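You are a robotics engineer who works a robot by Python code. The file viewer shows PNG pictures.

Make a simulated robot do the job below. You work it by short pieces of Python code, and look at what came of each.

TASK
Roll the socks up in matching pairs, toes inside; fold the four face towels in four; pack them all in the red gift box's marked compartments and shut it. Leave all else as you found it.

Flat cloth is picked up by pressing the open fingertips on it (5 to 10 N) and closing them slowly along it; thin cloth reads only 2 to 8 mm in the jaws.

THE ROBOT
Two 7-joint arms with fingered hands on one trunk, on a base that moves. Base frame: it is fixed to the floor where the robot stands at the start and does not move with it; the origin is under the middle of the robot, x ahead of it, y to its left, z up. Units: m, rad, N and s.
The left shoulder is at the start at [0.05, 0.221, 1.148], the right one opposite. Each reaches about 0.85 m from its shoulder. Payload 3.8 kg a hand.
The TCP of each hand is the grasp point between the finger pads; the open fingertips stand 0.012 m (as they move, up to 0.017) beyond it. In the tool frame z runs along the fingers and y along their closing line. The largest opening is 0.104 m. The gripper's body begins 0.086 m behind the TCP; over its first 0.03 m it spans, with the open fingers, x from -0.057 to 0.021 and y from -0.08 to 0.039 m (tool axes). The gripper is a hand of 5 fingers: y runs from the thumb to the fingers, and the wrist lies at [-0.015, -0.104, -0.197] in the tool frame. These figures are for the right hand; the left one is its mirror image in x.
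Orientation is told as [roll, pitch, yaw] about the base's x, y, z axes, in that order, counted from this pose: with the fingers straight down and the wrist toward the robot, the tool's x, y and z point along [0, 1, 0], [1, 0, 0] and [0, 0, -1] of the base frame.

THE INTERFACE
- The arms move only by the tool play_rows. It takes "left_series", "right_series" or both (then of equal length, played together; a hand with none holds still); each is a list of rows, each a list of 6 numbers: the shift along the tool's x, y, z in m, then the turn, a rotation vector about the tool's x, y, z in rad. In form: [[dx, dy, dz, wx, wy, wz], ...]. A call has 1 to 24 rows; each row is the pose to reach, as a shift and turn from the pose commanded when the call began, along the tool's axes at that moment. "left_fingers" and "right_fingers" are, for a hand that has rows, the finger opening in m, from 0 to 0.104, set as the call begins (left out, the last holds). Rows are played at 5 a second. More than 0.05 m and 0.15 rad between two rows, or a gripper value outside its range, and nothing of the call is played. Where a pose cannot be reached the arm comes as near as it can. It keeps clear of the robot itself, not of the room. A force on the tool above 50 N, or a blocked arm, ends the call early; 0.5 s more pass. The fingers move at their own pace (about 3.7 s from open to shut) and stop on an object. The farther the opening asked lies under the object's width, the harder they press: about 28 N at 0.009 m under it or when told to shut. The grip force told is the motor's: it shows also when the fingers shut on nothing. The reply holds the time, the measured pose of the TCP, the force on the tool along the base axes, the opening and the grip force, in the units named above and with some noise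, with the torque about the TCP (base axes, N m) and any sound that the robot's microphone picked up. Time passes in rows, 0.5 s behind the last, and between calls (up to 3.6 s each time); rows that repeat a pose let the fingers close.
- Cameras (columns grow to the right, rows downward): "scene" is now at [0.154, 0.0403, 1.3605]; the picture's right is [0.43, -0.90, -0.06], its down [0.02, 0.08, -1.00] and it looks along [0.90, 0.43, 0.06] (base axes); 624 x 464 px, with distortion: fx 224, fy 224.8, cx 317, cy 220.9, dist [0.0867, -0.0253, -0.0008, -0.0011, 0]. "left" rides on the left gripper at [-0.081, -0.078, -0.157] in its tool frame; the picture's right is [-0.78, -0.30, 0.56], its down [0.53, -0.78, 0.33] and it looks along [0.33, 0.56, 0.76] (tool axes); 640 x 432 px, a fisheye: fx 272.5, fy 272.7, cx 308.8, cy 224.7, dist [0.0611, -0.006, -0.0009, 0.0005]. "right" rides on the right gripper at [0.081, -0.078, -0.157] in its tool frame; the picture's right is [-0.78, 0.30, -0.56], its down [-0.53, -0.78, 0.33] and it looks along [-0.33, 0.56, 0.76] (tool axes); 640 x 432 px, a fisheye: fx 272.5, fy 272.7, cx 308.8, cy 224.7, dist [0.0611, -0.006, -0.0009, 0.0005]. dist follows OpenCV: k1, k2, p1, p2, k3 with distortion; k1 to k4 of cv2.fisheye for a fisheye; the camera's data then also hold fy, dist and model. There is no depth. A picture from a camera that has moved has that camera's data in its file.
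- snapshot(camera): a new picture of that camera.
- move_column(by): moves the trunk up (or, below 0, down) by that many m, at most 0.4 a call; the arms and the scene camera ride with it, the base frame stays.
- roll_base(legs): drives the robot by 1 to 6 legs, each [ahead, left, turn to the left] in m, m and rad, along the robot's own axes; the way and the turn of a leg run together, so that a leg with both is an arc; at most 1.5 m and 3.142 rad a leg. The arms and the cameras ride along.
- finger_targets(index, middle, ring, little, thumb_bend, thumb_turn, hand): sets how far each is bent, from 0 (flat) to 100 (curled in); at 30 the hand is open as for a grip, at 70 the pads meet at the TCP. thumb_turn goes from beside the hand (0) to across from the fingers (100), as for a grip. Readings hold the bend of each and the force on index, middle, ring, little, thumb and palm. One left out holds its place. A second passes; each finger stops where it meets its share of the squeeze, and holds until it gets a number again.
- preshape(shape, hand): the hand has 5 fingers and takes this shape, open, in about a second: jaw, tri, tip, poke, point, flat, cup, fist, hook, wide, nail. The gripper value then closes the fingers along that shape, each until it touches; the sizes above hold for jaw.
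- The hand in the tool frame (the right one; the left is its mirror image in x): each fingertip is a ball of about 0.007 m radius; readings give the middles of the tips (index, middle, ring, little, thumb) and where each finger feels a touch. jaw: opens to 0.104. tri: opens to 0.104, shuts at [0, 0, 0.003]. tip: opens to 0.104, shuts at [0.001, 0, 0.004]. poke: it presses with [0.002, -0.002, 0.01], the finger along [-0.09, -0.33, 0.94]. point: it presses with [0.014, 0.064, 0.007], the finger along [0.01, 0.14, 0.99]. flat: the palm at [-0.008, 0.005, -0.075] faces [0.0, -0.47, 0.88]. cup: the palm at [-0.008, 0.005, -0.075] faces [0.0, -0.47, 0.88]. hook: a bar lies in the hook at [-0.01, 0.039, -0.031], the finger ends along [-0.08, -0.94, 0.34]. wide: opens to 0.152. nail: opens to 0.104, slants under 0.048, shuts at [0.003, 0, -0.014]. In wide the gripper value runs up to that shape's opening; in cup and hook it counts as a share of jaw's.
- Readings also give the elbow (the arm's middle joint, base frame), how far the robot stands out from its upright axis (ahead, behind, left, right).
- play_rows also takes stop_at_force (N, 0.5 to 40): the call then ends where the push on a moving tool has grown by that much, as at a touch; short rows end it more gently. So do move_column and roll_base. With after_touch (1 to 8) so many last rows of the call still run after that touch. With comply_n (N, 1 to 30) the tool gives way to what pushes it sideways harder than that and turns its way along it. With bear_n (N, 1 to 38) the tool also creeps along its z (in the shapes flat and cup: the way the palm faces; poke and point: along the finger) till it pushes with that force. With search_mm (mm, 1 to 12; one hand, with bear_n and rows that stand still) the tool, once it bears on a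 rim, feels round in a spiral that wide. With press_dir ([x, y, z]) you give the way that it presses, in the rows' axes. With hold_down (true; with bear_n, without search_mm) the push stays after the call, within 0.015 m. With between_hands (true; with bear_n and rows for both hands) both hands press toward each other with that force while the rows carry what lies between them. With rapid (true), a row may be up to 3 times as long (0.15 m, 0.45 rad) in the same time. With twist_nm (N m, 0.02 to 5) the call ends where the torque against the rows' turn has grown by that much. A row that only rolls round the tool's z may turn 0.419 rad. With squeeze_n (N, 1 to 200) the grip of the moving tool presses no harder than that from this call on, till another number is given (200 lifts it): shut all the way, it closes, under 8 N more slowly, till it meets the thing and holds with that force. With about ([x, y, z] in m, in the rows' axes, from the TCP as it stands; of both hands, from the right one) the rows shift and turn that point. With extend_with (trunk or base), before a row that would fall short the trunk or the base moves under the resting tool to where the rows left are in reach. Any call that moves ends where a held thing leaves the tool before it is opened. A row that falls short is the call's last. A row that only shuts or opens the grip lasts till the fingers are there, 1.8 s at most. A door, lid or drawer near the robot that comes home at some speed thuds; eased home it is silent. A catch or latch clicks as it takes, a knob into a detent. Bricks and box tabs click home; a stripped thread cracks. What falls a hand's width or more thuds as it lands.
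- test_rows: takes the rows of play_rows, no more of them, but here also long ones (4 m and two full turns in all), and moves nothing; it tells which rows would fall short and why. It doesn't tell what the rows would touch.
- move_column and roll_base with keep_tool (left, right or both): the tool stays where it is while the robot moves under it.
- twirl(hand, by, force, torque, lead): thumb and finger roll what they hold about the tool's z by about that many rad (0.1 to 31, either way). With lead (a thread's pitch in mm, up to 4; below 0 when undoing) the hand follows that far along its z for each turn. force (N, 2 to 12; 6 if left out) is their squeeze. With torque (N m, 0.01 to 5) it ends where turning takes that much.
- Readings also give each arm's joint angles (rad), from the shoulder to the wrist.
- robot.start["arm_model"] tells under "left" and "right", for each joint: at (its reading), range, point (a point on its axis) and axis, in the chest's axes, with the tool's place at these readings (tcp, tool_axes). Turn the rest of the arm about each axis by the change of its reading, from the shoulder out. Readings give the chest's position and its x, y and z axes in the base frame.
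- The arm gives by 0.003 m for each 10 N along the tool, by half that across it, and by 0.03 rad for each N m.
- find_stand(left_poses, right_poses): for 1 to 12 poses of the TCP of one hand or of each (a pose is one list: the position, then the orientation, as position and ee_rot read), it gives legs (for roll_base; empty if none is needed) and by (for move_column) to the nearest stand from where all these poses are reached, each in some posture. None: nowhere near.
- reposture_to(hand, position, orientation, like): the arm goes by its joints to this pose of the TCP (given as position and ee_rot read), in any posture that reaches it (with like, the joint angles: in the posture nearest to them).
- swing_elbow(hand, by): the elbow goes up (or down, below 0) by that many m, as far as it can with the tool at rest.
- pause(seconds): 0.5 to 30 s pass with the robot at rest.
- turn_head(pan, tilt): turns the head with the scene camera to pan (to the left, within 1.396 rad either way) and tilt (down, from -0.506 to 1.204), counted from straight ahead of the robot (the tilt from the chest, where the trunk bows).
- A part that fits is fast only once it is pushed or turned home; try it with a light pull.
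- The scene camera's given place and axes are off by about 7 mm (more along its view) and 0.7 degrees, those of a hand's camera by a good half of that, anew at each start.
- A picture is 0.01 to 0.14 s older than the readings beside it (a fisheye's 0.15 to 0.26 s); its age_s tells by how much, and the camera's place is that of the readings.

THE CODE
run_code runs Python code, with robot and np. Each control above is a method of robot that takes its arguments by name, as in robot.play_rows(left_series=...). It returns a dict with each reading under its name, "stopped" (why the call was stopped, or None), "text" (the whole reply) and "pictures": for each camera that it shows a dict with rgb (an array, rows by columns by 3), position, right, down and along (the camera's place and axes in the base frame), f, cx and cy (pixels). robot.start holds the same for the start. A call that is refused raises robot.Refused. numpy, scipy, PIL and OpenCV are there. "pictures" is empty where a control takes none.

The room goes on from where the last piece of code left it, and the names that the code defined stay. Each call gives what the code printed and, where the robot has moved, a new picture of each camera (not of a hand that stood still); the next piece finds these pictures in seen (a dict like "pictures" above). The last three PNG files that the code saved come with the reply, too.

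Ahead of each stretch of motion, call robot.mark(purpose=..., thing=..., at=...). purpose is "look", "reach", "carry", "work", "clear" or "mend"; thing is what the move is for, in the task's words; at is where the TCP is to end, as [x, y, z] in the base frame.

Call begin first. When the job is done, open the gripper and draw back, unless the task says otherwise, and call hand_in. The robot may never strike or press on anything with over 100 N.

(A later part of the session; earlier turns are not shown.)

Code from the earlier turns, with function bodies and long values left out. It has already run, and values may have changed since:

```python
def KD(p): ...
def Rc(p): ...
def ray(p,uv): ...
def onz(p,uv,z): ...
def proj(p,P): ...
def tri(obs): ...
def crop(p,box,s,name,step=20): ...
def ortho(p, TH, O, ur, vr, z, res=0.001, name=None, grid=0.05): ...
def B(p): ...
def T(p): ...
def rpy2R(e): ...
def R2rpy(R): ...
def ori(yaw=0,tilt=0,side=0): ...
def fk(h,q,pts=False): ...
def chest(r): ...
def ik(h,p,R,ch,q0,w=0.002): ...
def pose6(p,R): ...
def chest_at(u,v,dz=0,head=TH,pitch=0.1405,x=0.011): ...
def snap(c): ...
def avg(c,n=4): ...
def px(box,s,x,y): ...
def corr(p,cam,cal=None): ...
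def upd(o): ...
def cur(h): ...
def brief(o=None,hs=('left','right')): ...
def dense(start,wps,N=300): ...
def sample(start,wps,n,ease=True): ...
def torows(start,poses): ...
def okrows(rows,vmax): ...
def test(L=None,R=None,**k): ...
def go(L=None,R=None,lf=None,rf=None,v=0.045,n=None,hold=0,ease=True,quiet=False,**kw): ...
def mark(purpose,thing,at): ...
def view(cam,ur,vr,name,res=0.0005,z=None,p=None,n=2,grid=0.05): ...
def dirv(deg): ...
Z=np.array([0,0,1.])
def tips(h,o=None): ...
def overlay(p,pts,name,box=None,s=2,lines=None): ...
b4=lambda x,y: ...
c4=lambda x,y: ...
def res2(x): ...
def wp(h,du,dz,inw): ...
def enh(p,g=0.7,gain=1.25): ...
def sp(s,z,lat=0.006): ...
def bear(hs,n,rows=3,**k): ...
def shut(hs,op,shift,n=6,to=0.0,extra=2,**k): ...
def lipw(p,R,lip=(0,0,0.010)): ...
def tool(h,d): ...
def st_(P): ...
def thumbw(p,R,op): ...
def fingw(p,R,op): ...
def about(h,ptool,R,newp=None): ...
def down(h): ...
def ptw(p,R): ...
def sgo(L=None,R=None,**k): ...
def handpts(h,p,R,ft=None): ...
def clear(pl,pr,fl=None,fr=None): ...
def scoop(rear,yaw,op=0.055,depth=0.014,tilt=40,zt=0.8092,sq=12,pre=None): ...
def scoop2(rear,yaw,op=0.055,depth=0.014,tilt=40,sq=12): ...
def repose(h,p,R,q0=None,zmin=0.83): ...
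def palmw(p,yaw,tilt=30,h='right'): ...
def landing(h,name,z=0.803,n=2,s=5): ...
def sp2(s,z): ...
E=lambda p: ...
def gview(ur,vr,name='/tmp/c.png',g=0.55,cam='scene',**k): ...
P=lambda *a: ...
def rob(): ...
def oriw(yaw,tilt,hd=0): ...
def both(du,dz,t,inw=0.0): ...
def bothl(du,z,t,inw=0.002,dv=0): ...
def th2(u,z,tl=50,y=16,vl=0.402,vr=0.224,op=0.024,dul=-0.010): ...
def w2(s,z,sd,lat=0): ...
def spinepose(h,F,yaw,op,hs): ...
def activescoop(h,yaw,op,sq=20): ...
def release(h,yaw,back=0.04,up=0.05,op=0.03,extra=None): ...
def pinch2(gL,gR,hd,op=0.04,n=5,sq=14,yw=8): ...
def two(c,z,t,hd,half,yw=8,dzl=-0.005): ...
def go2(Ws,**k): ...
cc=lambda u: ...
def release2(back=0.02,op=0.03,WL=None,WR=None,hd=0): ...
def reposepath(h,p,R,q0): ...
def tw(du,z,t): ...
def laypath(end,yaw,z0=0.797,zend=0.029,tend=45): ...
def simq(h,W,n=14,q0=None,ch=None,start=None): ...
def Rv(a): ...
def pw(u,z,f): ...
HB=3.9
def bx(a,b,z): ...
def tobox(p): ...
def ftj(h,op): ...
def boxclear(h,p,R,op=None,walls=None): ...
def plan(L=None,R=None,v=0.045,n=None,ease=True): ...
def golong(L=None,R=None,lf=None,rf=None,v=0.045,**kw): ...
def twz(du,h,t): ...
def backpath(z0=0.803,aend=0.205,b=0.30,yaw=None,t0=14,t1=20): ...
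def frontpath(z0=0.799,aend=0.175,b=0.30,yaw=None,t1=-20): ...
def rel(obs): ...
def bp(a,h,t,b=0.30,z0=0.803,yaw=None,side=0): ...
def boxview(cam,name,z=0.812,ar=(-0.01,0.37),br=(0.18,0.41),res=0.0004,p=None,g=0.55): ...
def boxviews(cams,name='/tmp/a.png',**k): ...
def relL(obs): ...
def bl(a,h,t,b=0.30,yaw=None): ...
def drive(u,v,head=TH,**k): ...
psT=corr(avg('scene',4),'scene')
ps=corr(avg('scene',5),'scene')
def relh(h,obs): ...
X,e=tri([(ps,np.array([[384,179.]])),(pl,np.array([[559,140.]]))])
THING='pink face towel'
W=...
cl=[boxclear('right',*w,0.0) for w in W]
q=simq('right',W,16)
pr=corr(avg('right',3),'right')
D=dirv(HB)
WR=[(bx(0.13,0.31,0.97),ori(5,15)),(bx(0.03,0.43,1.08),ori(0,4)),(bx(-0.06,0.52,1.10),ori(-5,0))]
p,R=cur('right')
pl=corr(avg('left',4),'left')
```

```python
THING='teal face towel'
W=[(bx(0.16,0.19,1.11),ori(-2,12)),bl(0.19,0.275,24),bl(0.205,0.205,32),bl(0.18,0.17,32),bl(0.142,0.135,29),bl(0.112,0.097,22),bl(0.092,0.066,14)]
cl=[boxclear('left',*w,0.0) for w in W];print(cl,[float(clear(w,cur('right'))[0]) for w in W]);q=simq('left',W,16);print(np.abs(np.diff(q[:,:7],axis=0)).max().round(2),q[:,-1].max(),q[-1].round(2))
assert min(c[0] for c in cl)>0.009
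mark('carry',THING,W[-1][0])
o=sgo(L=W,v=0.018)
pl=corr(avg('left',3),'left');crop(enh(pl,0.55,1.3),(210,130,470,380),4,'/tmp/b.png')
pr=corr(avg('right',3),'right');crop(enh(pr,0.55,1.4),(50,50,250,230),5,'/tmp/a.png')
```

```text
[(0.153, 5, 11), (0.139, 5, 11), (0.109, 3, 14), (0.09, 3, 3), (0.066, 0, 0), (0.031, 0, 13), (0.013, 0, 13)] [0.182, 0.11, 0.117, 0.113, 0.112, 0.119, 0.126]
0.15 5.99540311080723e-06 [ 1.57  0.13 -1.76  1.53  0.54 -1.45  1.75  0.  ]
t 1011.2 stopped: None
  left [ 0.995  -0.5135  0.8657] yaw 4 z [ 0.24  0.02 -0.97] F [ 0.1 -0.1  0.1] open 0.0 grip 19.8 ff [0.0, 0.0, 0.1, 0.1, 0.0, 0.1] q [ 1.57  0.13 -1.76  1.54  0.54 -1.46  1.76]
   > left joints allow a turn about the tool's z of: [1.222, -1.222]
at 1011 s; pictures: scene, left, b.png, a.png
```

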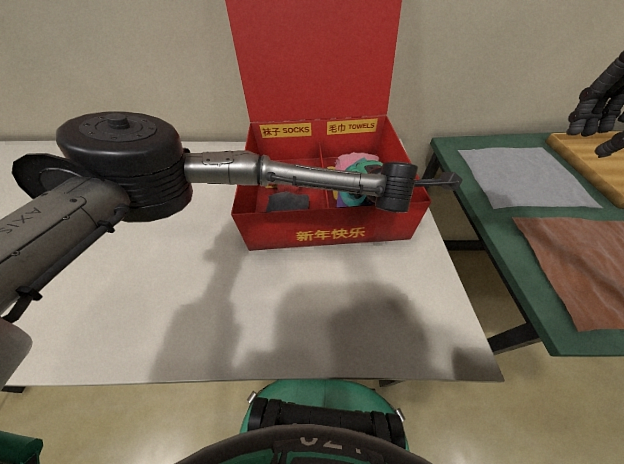

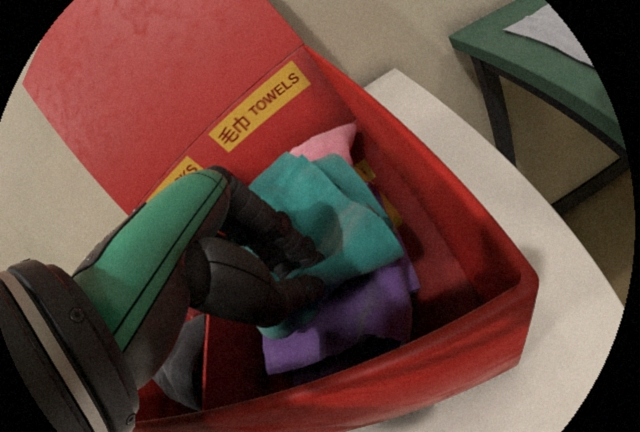

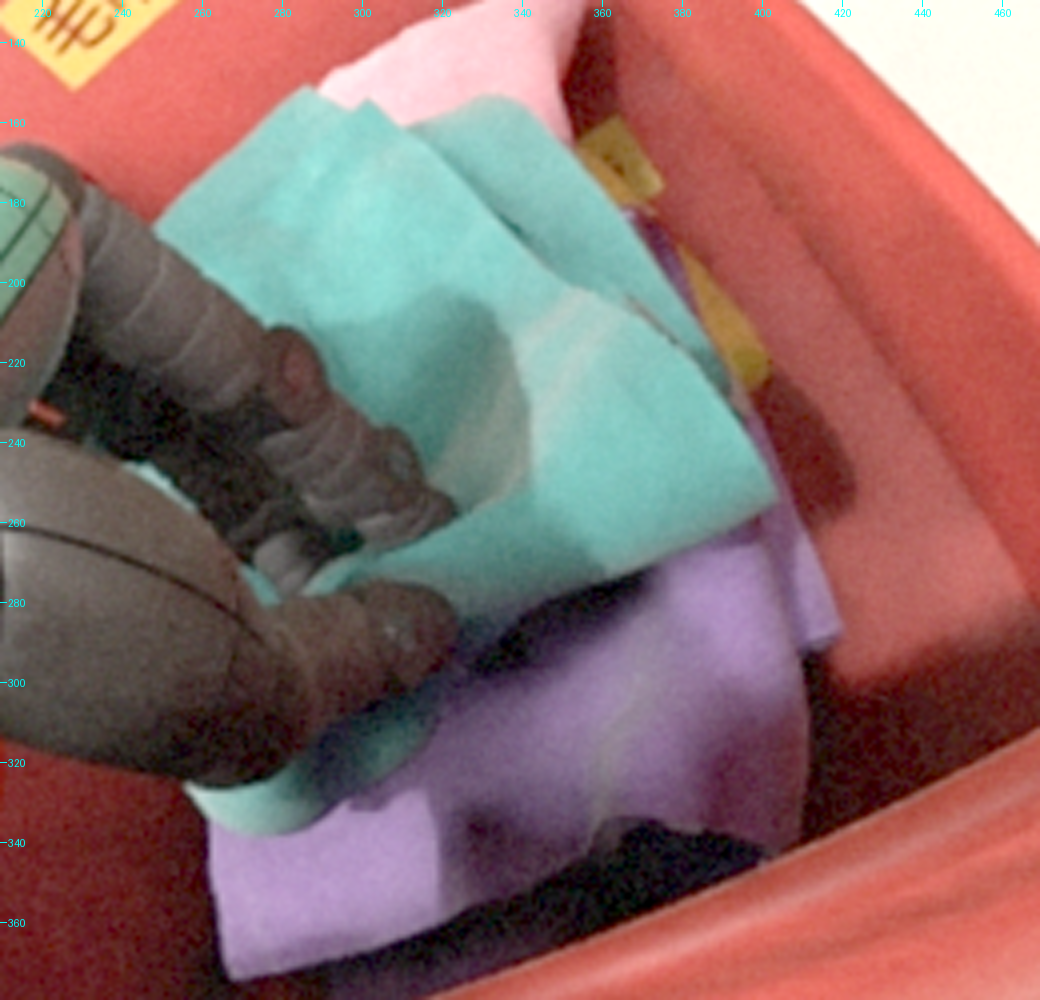

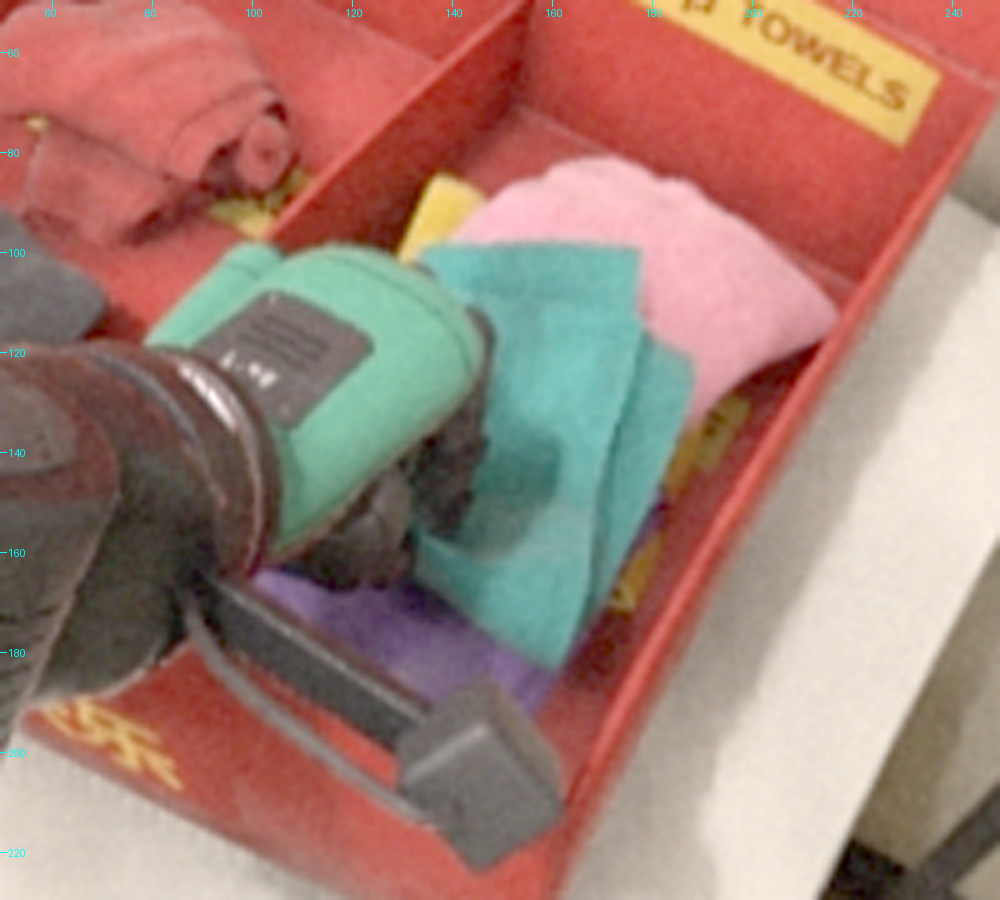

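```python
pe=bx(0.08,0.10,1.08);mark('clear',THING,pe)
w=(tool('left',[0,0.006,0])+Z*0.001,ori(HB,8));print(boxclear('left',*w,0.03))
go(L=[w],lf=0.028,n=4,quiet=True)
p,R=cur('left')
W=[(p+Z*0.04-dirv(HB)*0.006,ori(HB,4)),(bx(0.085,0.27,0.98),ori(2,0)),(pe,ori(-3,0))];print([boxclear('left',*w,0.03) for w in W])
o=sgo(L=W,v=0.03)
pl=corr(avg('left',4),'left');crop(enh(pl,0.55,1.3),(330,80,580,310),5,'/tmp/b.png')
boxviews(['right','left','scene'],res=0.0005,z=0.85,g=0.5)
```

```text
(0.022, 0, 13)
[(0.03, 0, 13), (0.065, 0, 14), (0.147, 0, 14)]
t 1013.6 stopped: stopped in row 4 (left hand): the held thing left the tool; the commanded pose is now the measured one
  left [ 0.9921 -0.5115  0.92  ] yaw 3 z [ 0.06  0.   -1.  ] F [-0.2  0.2 -0.4] open 0.0244 grip 0.0 ff [0.0, 0.0, 0.0, 0.1, 0.1, 0.0] q [ 1.65  0.16 -1.62  1.5   0.8  -1.48  1.56]
   > left joints allow a turn about the tool's z of: [2.443, -1.222]
   > stopped in row 4 (left hand): the held thing left the tool; the commanded pose is now the measured one
at 1014 s; pictures: scene, left, b.png, a.png
```

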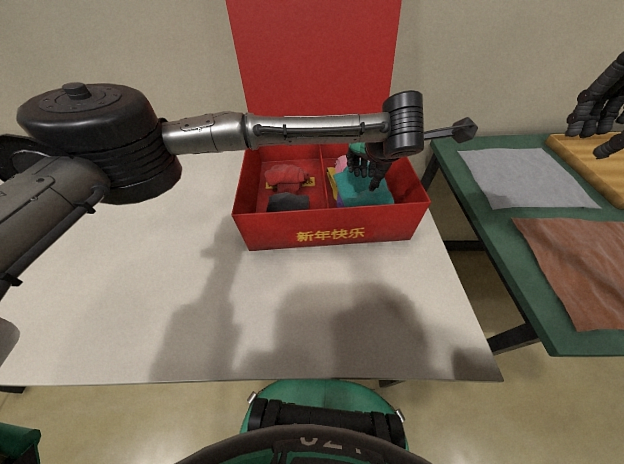

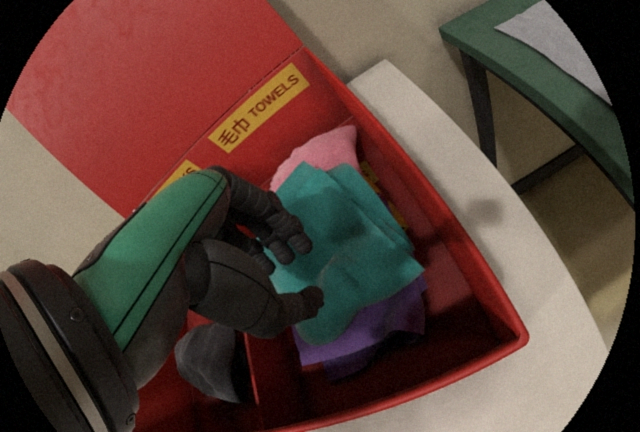

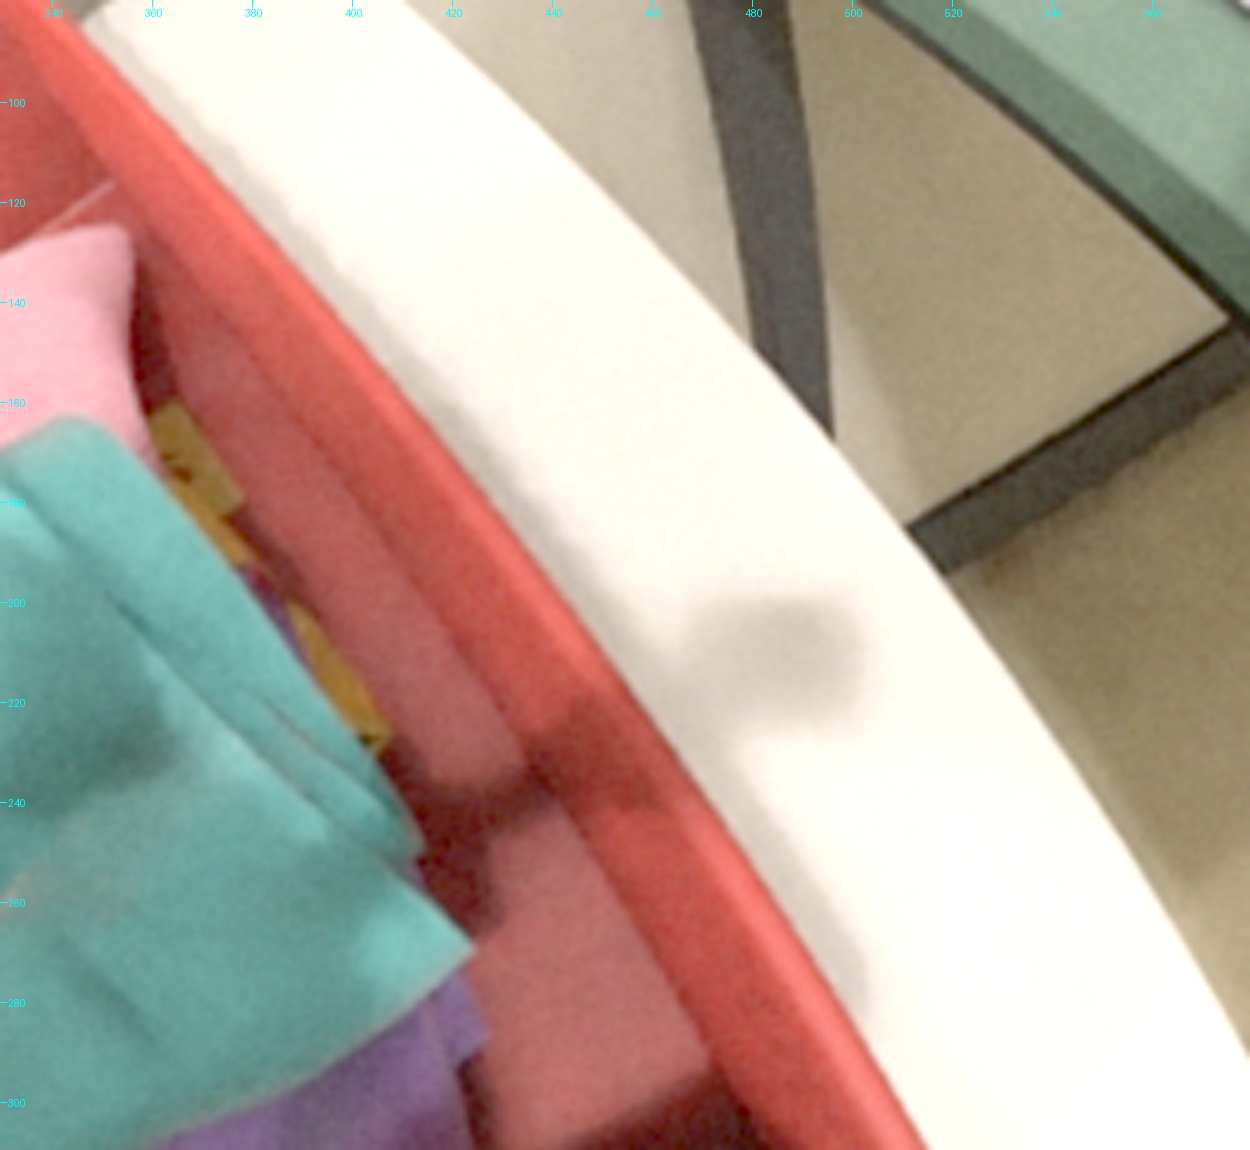

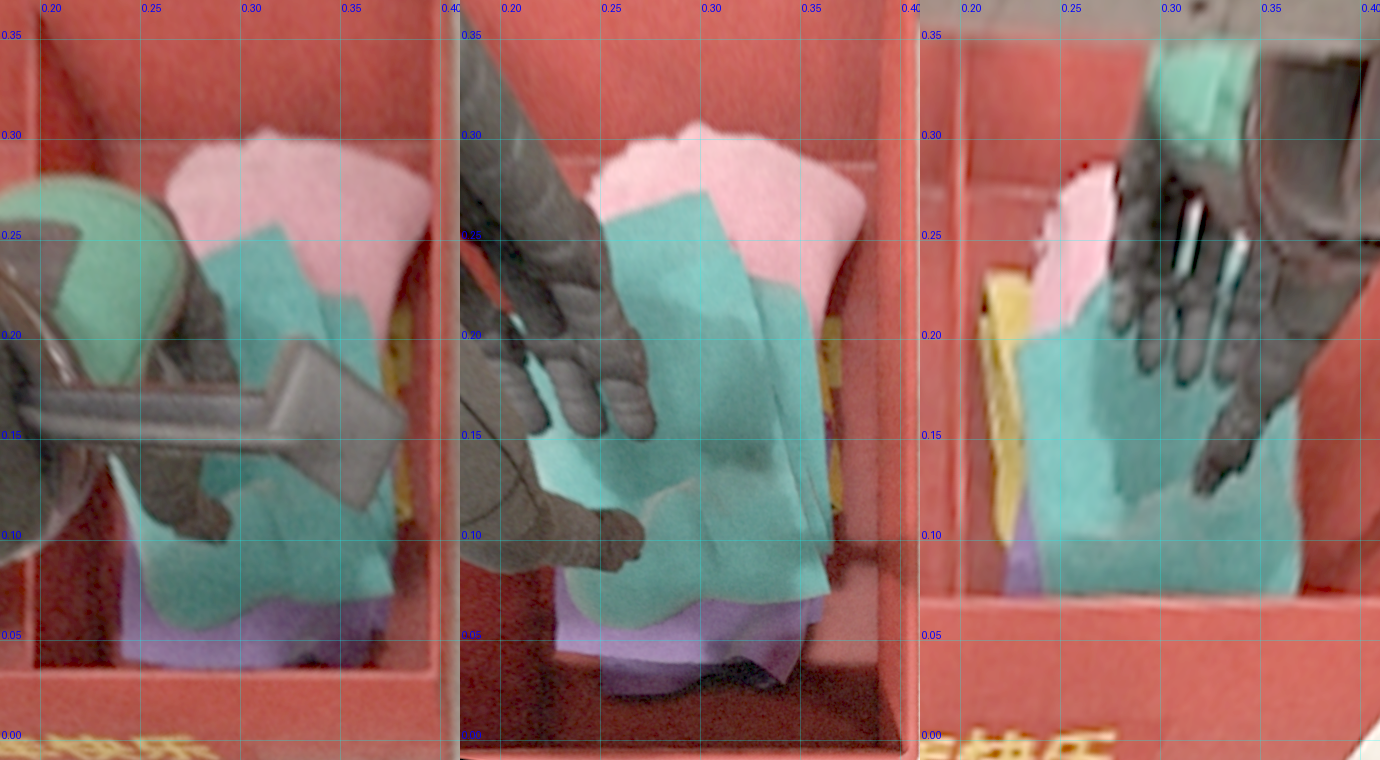

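```python
pl=corr(avg('left',6),'left');pr=corr(avg('right',6),'right')
crop(enh(pl,0.5,1.3),(260,110,440,390),4,'/tmp/b.png',step=10);crop(enh(pr,0.5,1.4),(100,70,230,210),7,'/tmp/a.png',step=10)
```

```text
at 1014 s; pictures: b.png, a.png
```

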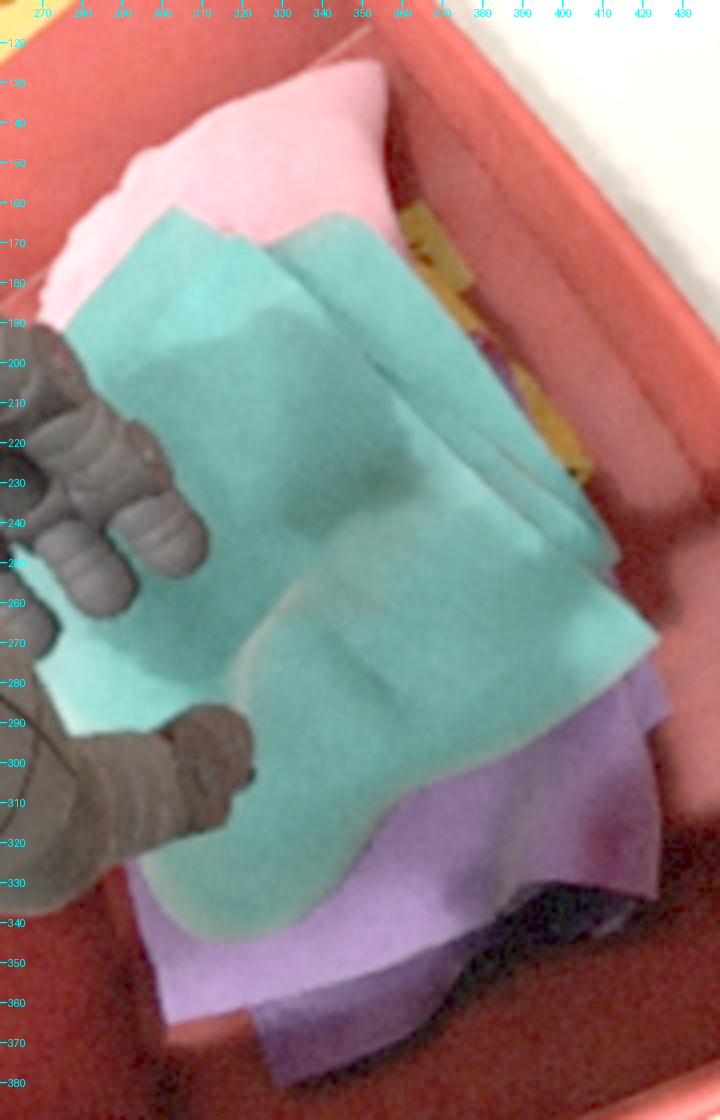

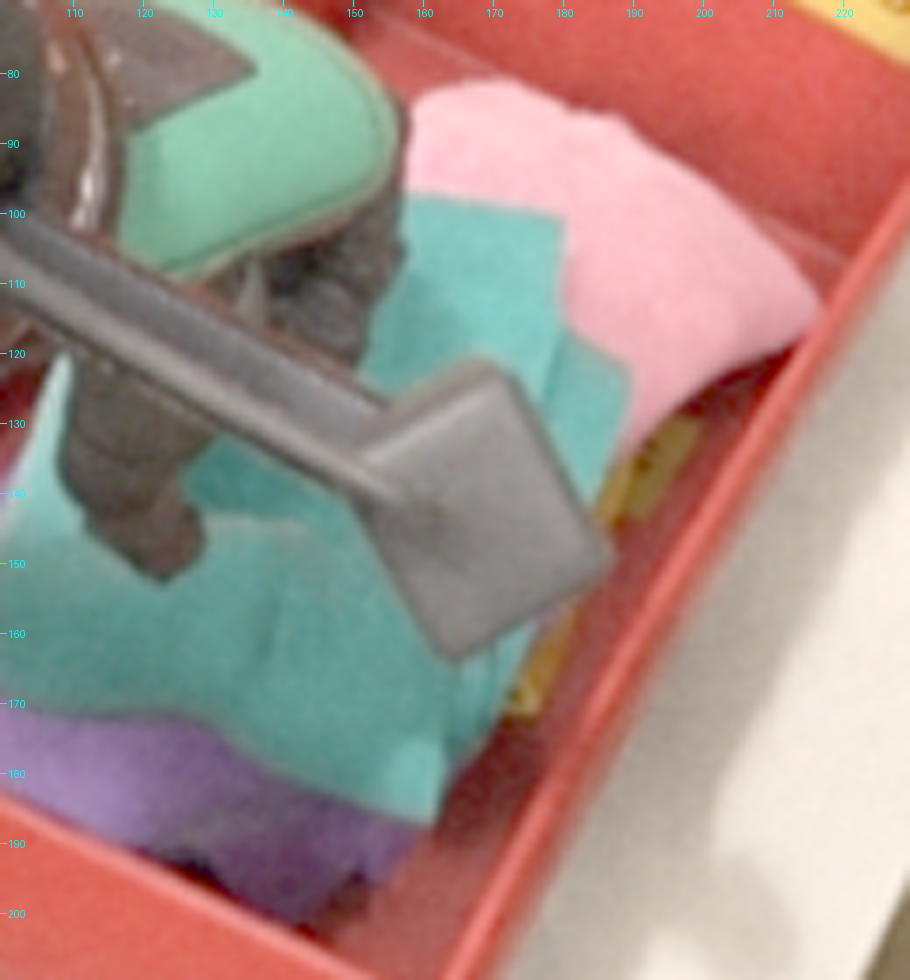

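```python
for n,a,b in [('L3',(303,161),(180,100)),('L4',(320,168),(179,113)),('L2',(347,163),(189,122)),('spine R',(424,268),(162,187)),('pink R',(354,125),(217,113))]:
    X,e=tri([(pl,np.array([a],float)),(pr,np.array([b],float))]);print(n,tobox(T(X)).round(3),e)
```

```text
L3 [[0.204 0.328 0.906]] [0.005, 0.005]
L4 [[0.169 0.343 0.917]] [0.0045, 0.0045]
L2 [[0.233 0.353 0.839]] [0.0036, 0.0036]
spine R [[0.082 0.37  0.833]] [0.006, 0.006]
pink R [[0.34  0.387 0.791]] [0.0041, 0.0041]
at 1014 s; pictures: none, as the robot has not moved
```

```python
pe=bx(0.08,0.06,1.10);mark('clear',THING,pe)
o=sgo(L=[(bx(0.085,0.26,0.985),ori(2,3)),(pe,ori(-6,12))],v=0.035)
pl=corr(avg('left',5),'left');pr=corr(avg('right',5),'right');ps=corr(avg('scene',5),'scene')
c=proj(pl,B(bx(0.18,0.30,0.85)[None]))[0].astype(int);crop(enh(pl,0.5,1.3),(c[0]-110,c[1]-100,min(640,c[0]+110),c[1]+110),5,'/tmp/b.png',step=10)
crop(enh(pr,0.5,1.4),(70,70,230,210),7,'/tmp/a.png',step=10);crop(enh(ps,0.55,1.2),(315,135,410,220),11,'/tmp/c.png',step=10)
```

```text
t 1016.4 stopped: None
  left [ 0.9675 -0.2751  1.1003] yaw -6 z [ 0.2  -0.02 -0.98] F [-0.2 -0.1 -0.2] open 0.0244 grip 0.1 ff [0.0, 0.1, 0.1, 0.1, 0.0, 0.1] q [ 1.86  1.04 -1.35  2.16  1.07 -1.44  1.11]
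   > left joints allow a turn about the tool's z of: [3.665, -2.443]
at 1016 s; pictures: scene, left, b.png, a.png, c.png
```

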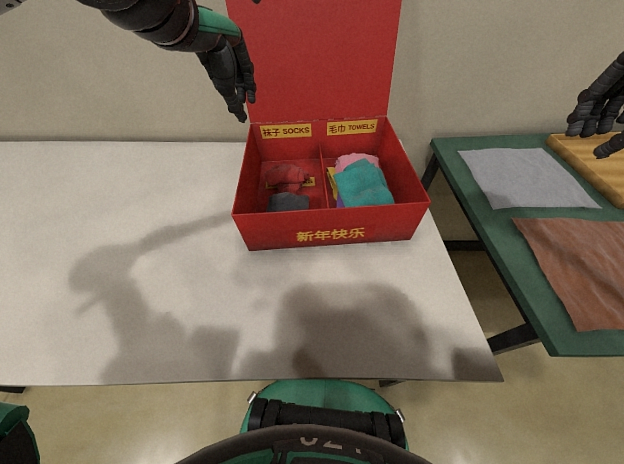

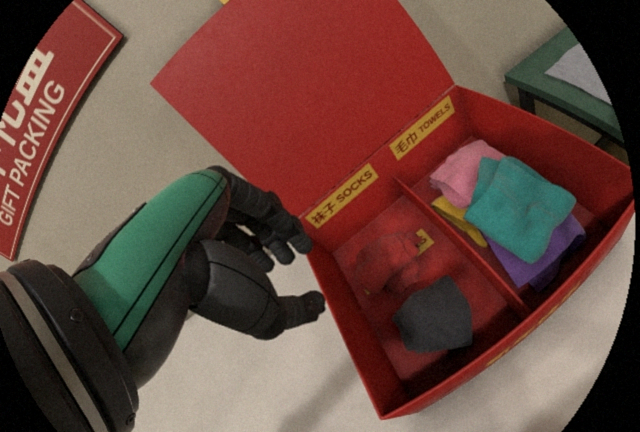

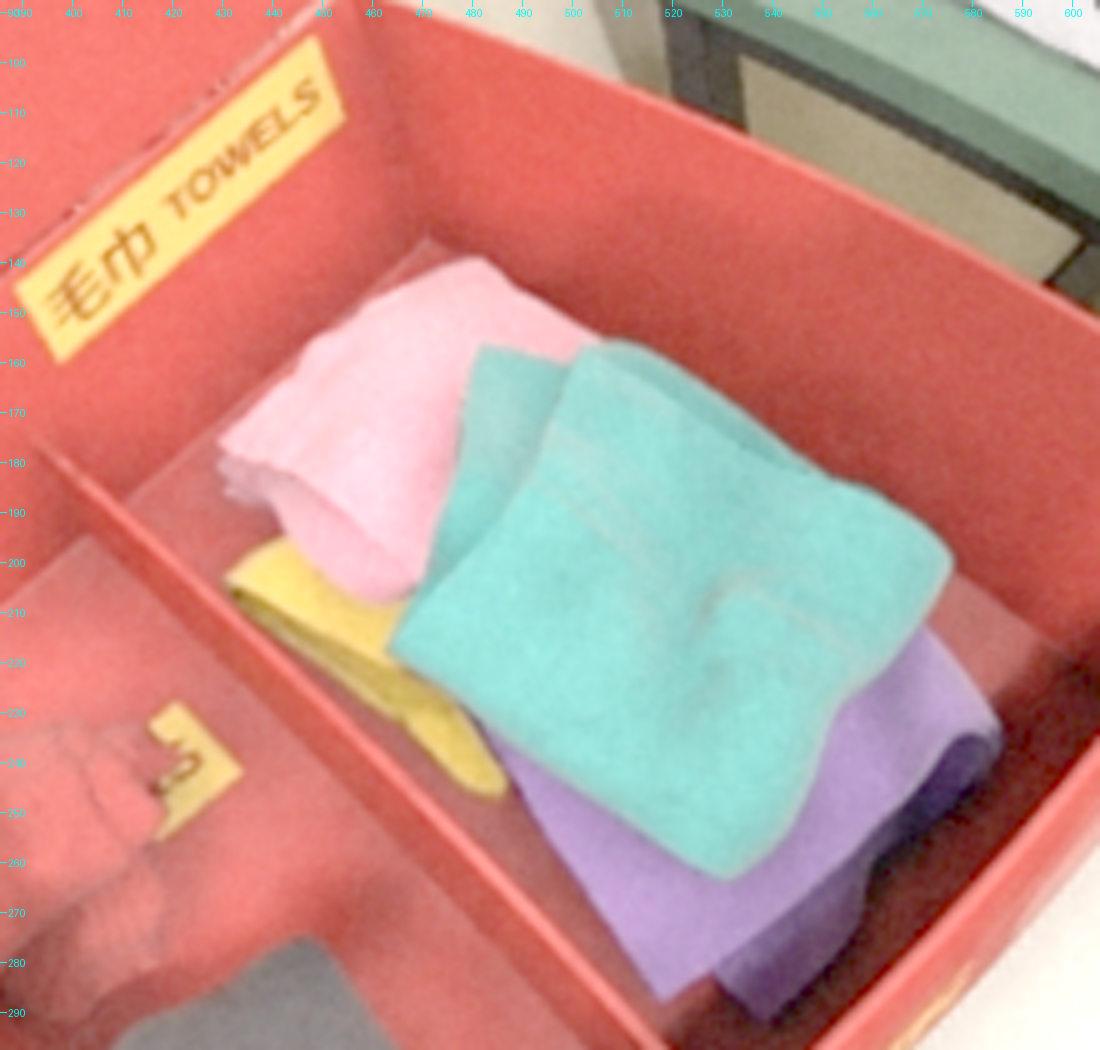

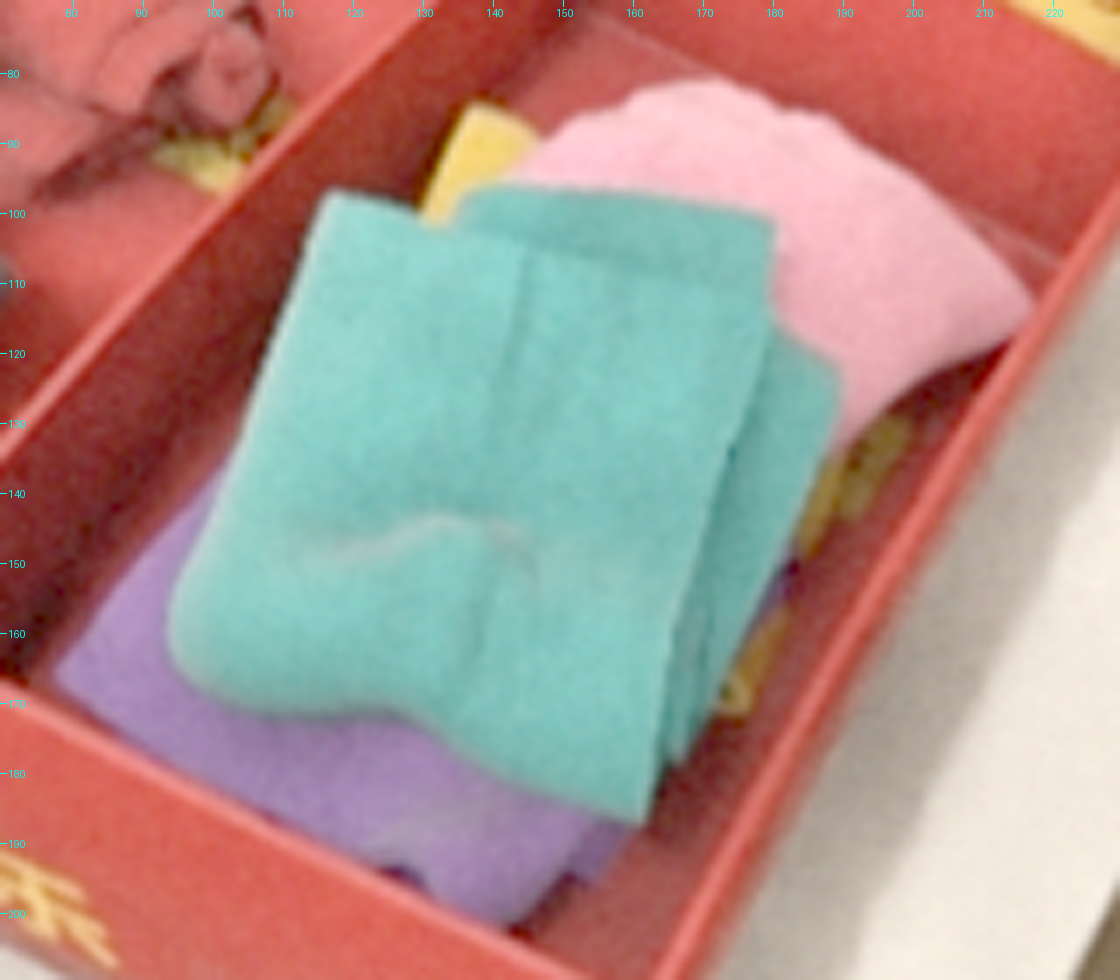

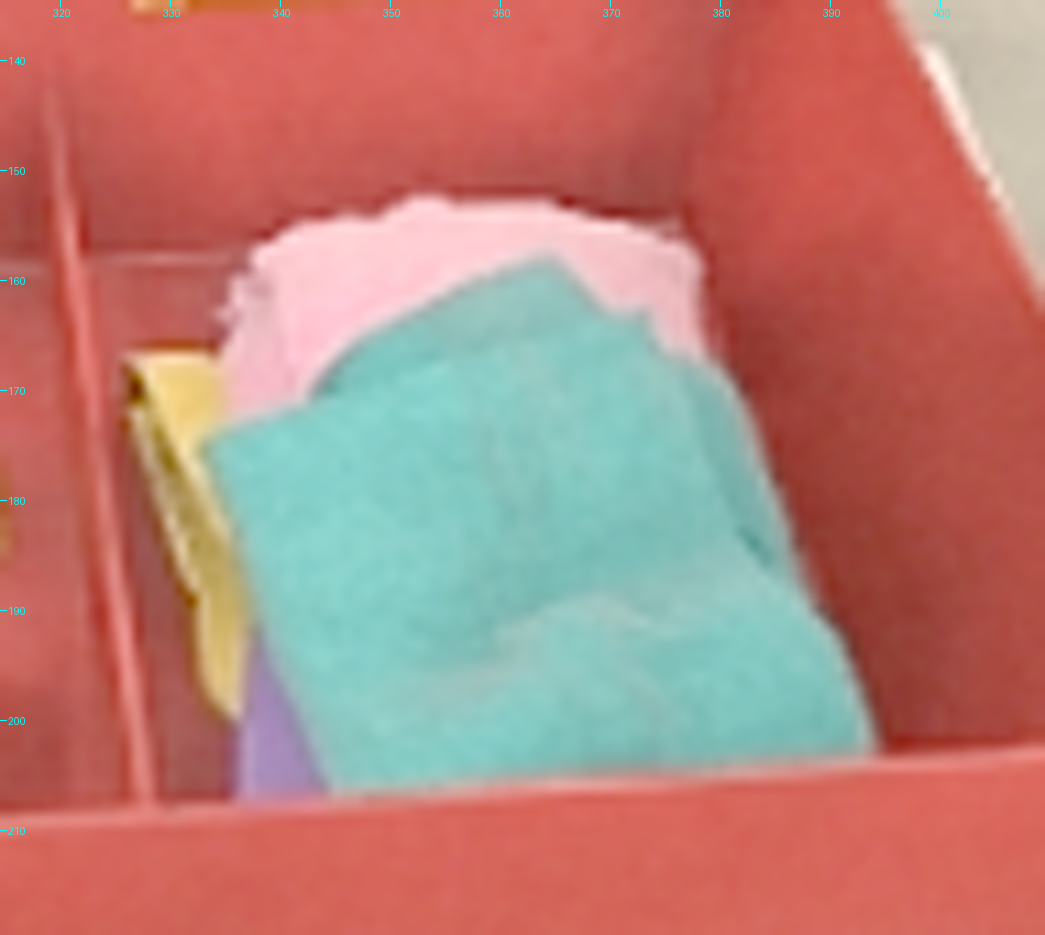

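```python
def t3(n,obs):
    X,e=tri([(p,np.array([uv],float)) for p,uv in obs]);print(n,tobox(T(X))[0].round(3),e);return T(X)
t3('L3',[(pl,(482,157)),(pr,(180,100)),(ps,(364.5,158))])
t3('L4',[(pl,(502,157)),(pr,(178,113)),(ps,(373,163))])
t3('L2',[(pl,(511,156)),(pr,(189,122)),(ps,(379,167))])
t3('closed top',[(pl,(463,217)),(pr,(117,97)),(ps,(333,174.5))])
t3('spine R',[(pl,(576,200)),(pr,(161,187))])
t3('spine L',[(pl,(530,262)),(pr,(97,165))])
t3('pink L4',[(pl,(429,176)),(ps,(338,157))])
t3('purple L4',[(pl,(518,288)),(pr,(78,166))])
crop(enh(pl),(120,0,340,240),4,'/tmp/a.png')
```

```text
L3 [0.235 0.324 0.871] [0.004, 0.0043, 0.0008]
L4 [0.2   0.338 0.879] [0.002, 0.0023, 0.0004]
L2 [0.204 0.36  0.862] [0.0047, 0.0059, 0.0014]
closed top [0.179 0.225 0.865] [0.004, 0.0039, 0.0003]
spine R [0.08  0.374 0.836] [0.002, 0.002]
spine L [0.07  0.257 0.822] [0.0028, 0.0028]
pink L4 [0.33  0.259 0.81 ] [0.0024, 0.0024]
purple L4 [0.059 0.222 0.806] [0.0041, 0.0041]
at 1016 s; pictures: a.png
```

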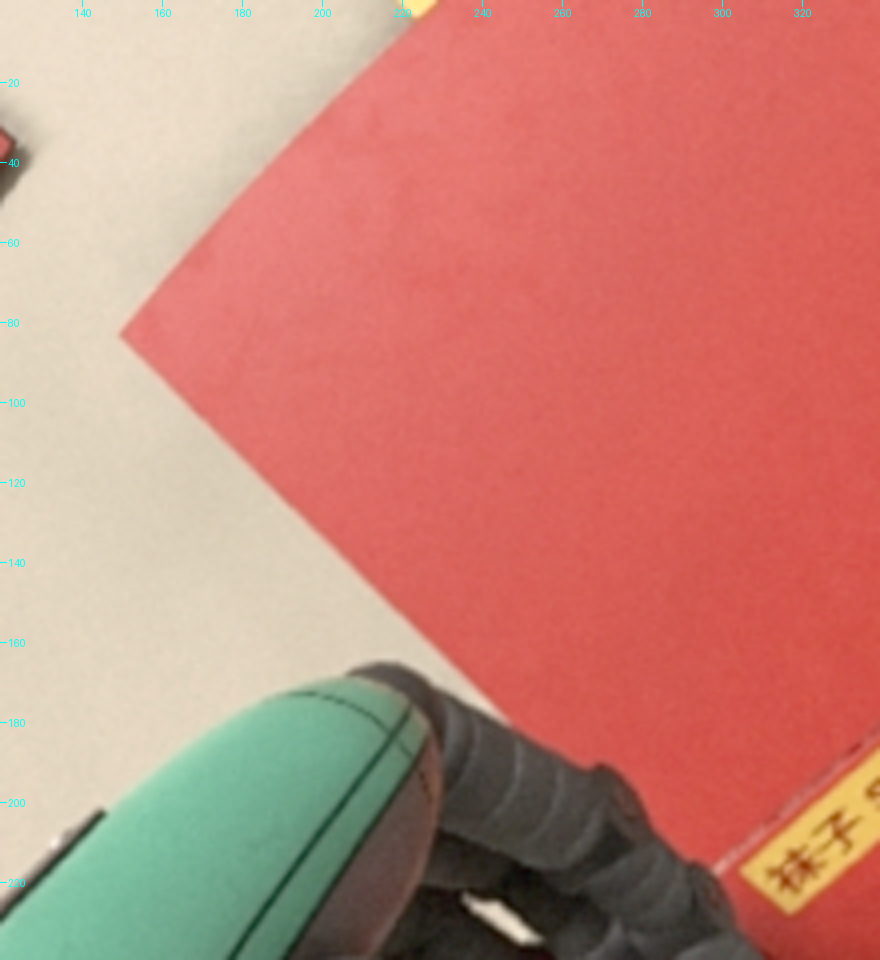

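```python
mark('look','the red gift box lid',cur('right')[0])
o=upd(robot.turn_head(pan=0.1,tilt=0.4))
ps=corr(avg('scene',6),'scene');pl=corr(avg('left',4),'left')
crop(enh(ps),(200,100,440,350),4,'/tmp/a.png',step=10)
```

```text
at 1018 s; pictures: scene, a.png
```

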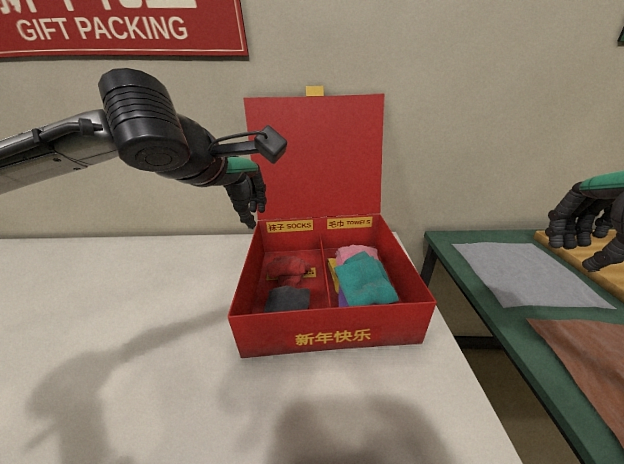

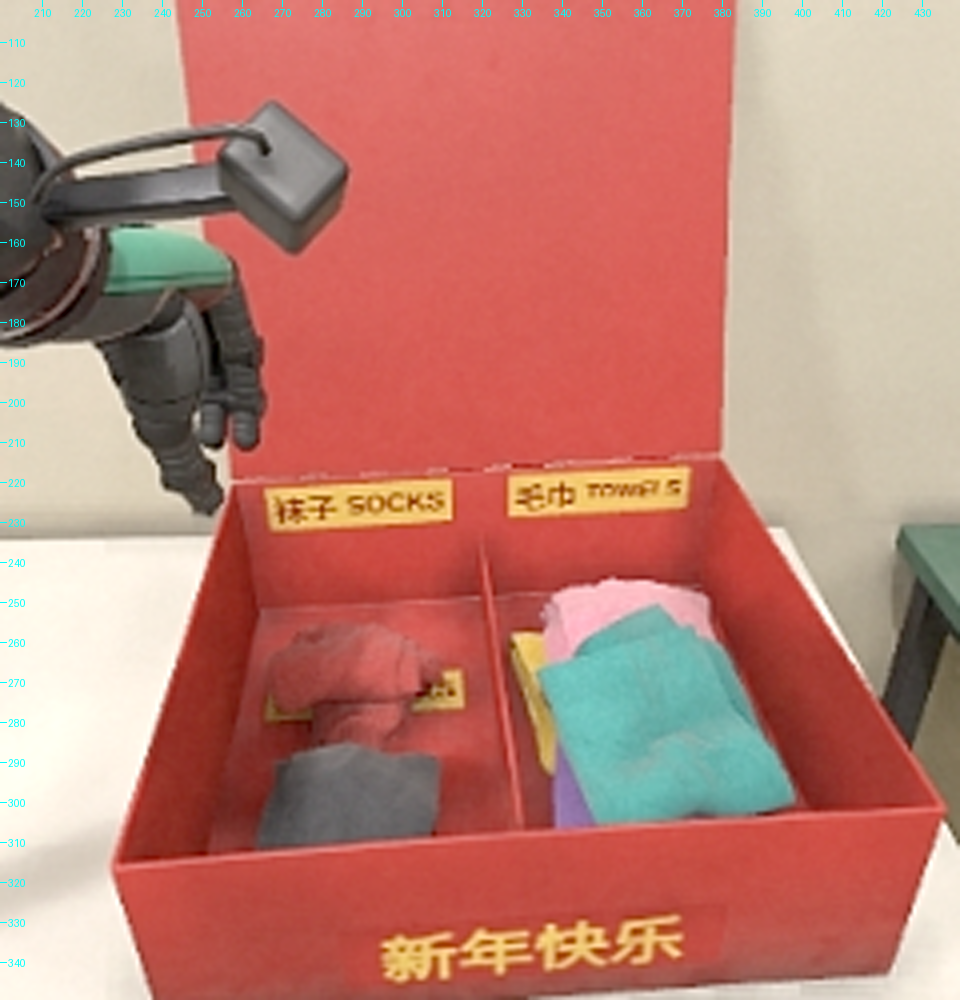

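```python
crop(enh(ps),(230,70,400,120),7,'/tmp/a.png',step=10)
TL=t3('TL',[(pl,(149.5,83)),(ps,(243.5,97.5))])
t3('hinge L',[(pl,(297,219)),(ps,(257.5,220))])
t3('hinge R',[(pl,(454,86)),(ps,(380,213.5))])
t3('FL',[(pl,(381,419)),(ps,(227.5,316.5))])
t3('tab base L',[(pl,(222.5,4.5)),(ps,(306.5,96))])
pr=corr(avg('right',3),'right');crop(enh(pr),(0,0,640,432),2,'/tmp/b.png',step=40)
```

```text
TL [0.433 0.005 1.266] [0.0002, 0.0002]
hinge L [ 0.365 -0.001  0.92 ] [0.0044, 0.0044]
hinge R [0.366 0.407 0.917] [0.0032, 0.0032]
FL [-0.005  0.     0.933] [0.0009, 0.0009]
tab base L [0.456 0.174 1.268] [0.0023, 0.0023]
at 1018 s; pictures: a.png, b.png
```

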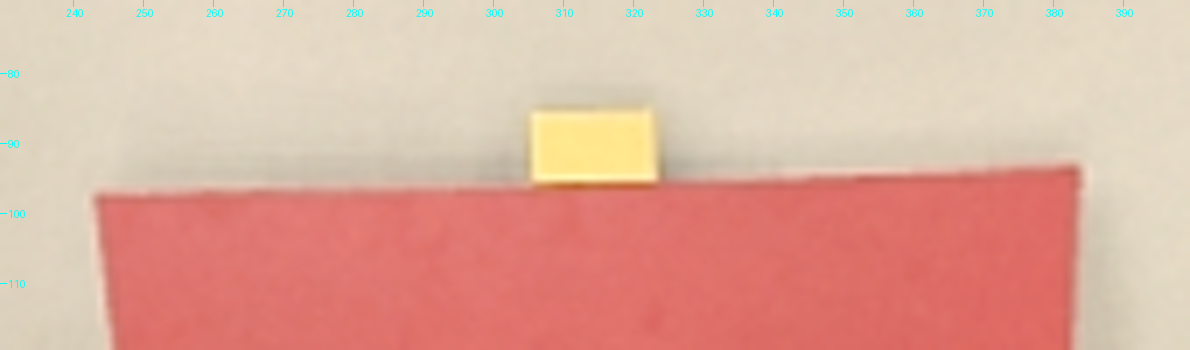

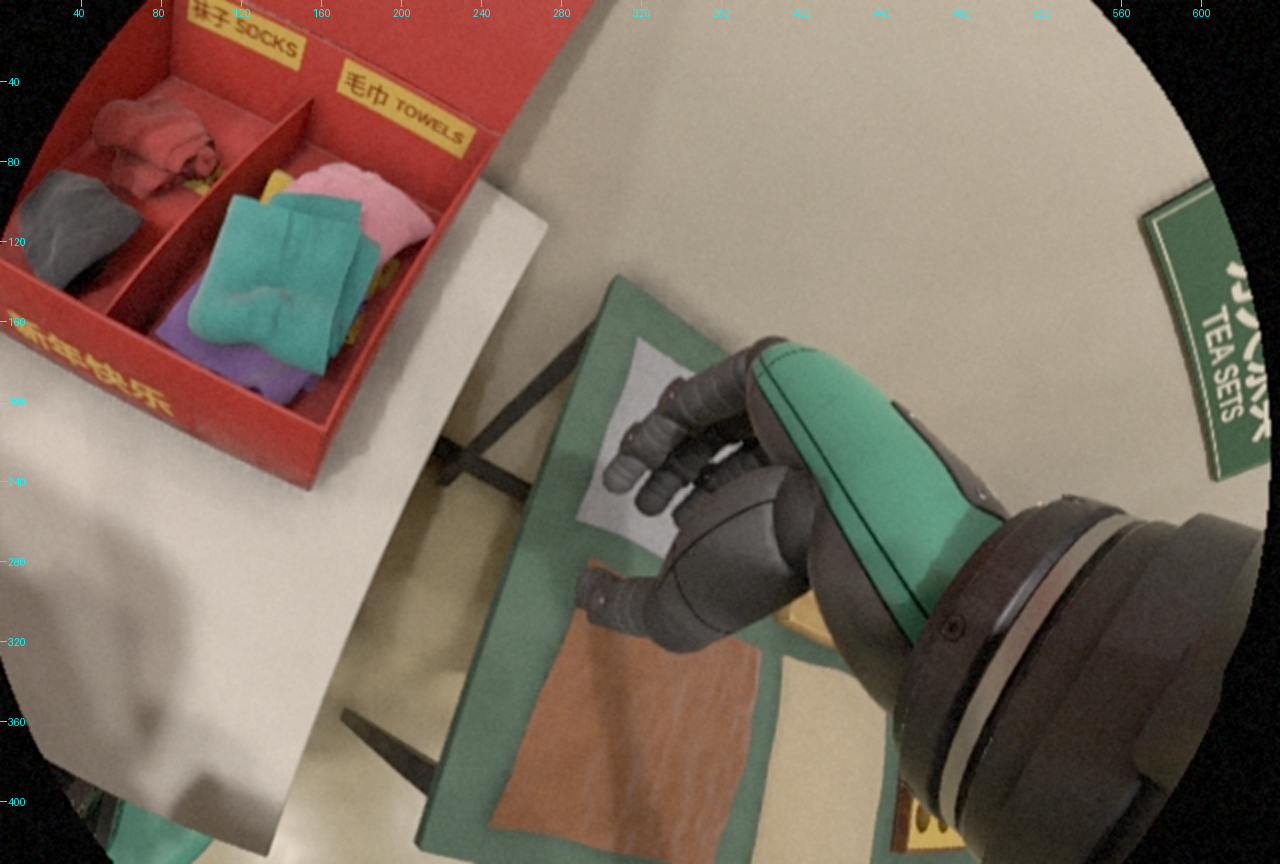

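```python
X=t3('sign corner',[(pl,(123.5,37)),(ps,(248.5,57))]);print(X.round(3))
from scipy.optimize import least_squares
def lidpt(x,r,b): return bx(x[0]+r*np.cos(x[3])*-1,b,x[1]+r*np.sin(x[3]))
obs=[(ps,(243.3,97.5),1,0),(ps,(383.7,93.3),1,0.402),(ps,(257.5,220),0,0),(ps,(380,213.5),0,0.402),(pl,(149.5,83),1,0),(pl,(297,219),0,0),(pl,(454,86),0,0.402)]
def res(x):
    r=[]
    for p,uv,f,b in obs: r+=list(proj(p,B(lidpt(x,f*x[2],b+x[4])[None]))[0]-uv)
    return r+[(x[1]-0.928)*500,(x[2]-x[0])*1000]
s=least_squares(res,[0.357,0.928,0.357,np.radians(103),0]);print(s.x.round(4),np.degrees(s.x[3]),np.round(s.fun,1));LX=s.x
for uv in [(305.5,85.3),(323,85),(305.5,96),(323.5,95.7)]:
    r=least_squares(lambda y:proj(ps,B(lidpt(LX,y[0],y[1])[None]))[0]-uv,[0.38,0.2]);print(r.x.round(3),lidpt(LX,*r.x).round(3))
```

```text
sign corner [0.46  0.03  1.353] [0.0006, 0.0006]
[ 1.344 -0.218  1.353]
[0.3565 0.9245 0.3564 1.8535 0.0003] 106.19854985306439 [ 0.2 -0.8  1.  -0.2  1.1  0.2 -0.9  0.3  0.8 -0.  -2.   2.1  0.2 -2.1 -1.8 -0.1]
[0.382 0.175] [ 1.357 -0.363  1.291]
[0.382 0.224] [ 1.36  -0.412  1.291]
[0.356 0.173] [ 1.35  -0.362  1.266]
[0.356 0.225] [ 1.353 -0.413  1.266]
at 1018 s; pictures: none, as the robot has not moved
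```

```python
pr=corr(avg('right',4),'right')
crop(enh(ps),(584,10,624,70),12,'/tmp/a.png',step=5);crop(enh(pr),(550,80,620,140),10,'/tmp/b.png',step=5)
for a in [(618.5,45.5)]:
    X,e=tri([(ps,np.array([a],float)),(pr,np.array([[571,107.]]))]);print(T(X).round(3),e)
# sign bottom edge in the scene camera against its lower corner in the left camera
for u in (1.34,1.37,1.40,1.43):
    def onu(p,uv):
        d=T(ray(p,np.array([uv],float))[0]);o=T(np.array(p['position']));return (o+d*(u-o[0])/d[0]).round(3)
    print(u,onu(ps,(248.5,57)),onu(pl,(123.5,37)),onu(ps,(2,58)),onu(pl,(10,260)))
crop(enh(psT,0.8,1.1),(500,0,624,200),5,'/tmp/c.png')
```

```text
[ 1.27  -1.083  1.349] [0.0058, 0.0058]
1.34 [ 1.34  -0.22   1.353] [ 1.34  -0.219  1.352] [1.34  0.4   1.353] [1.34  0.45  1.369]
1.37 [ 1.37  -0.213  1.355] [ 1.37  -0.211  1.359] [1.37  0.433 1.355] [1.37  0.499 1.378]
1.4 [ 1.4   -0.206  1.357] [ 1.4   -0.203  1.367] [1.4   0.465 1.357] [1.4   0.548 1.386]
1.43 [ 1.43  -0.199  1.359] [ 1.43  -0.195  1.374] [1.43  0.498 1.359] [1.43  0.597 1.395]
at 1018 s; pictures: a.png, b.png, c.png
```

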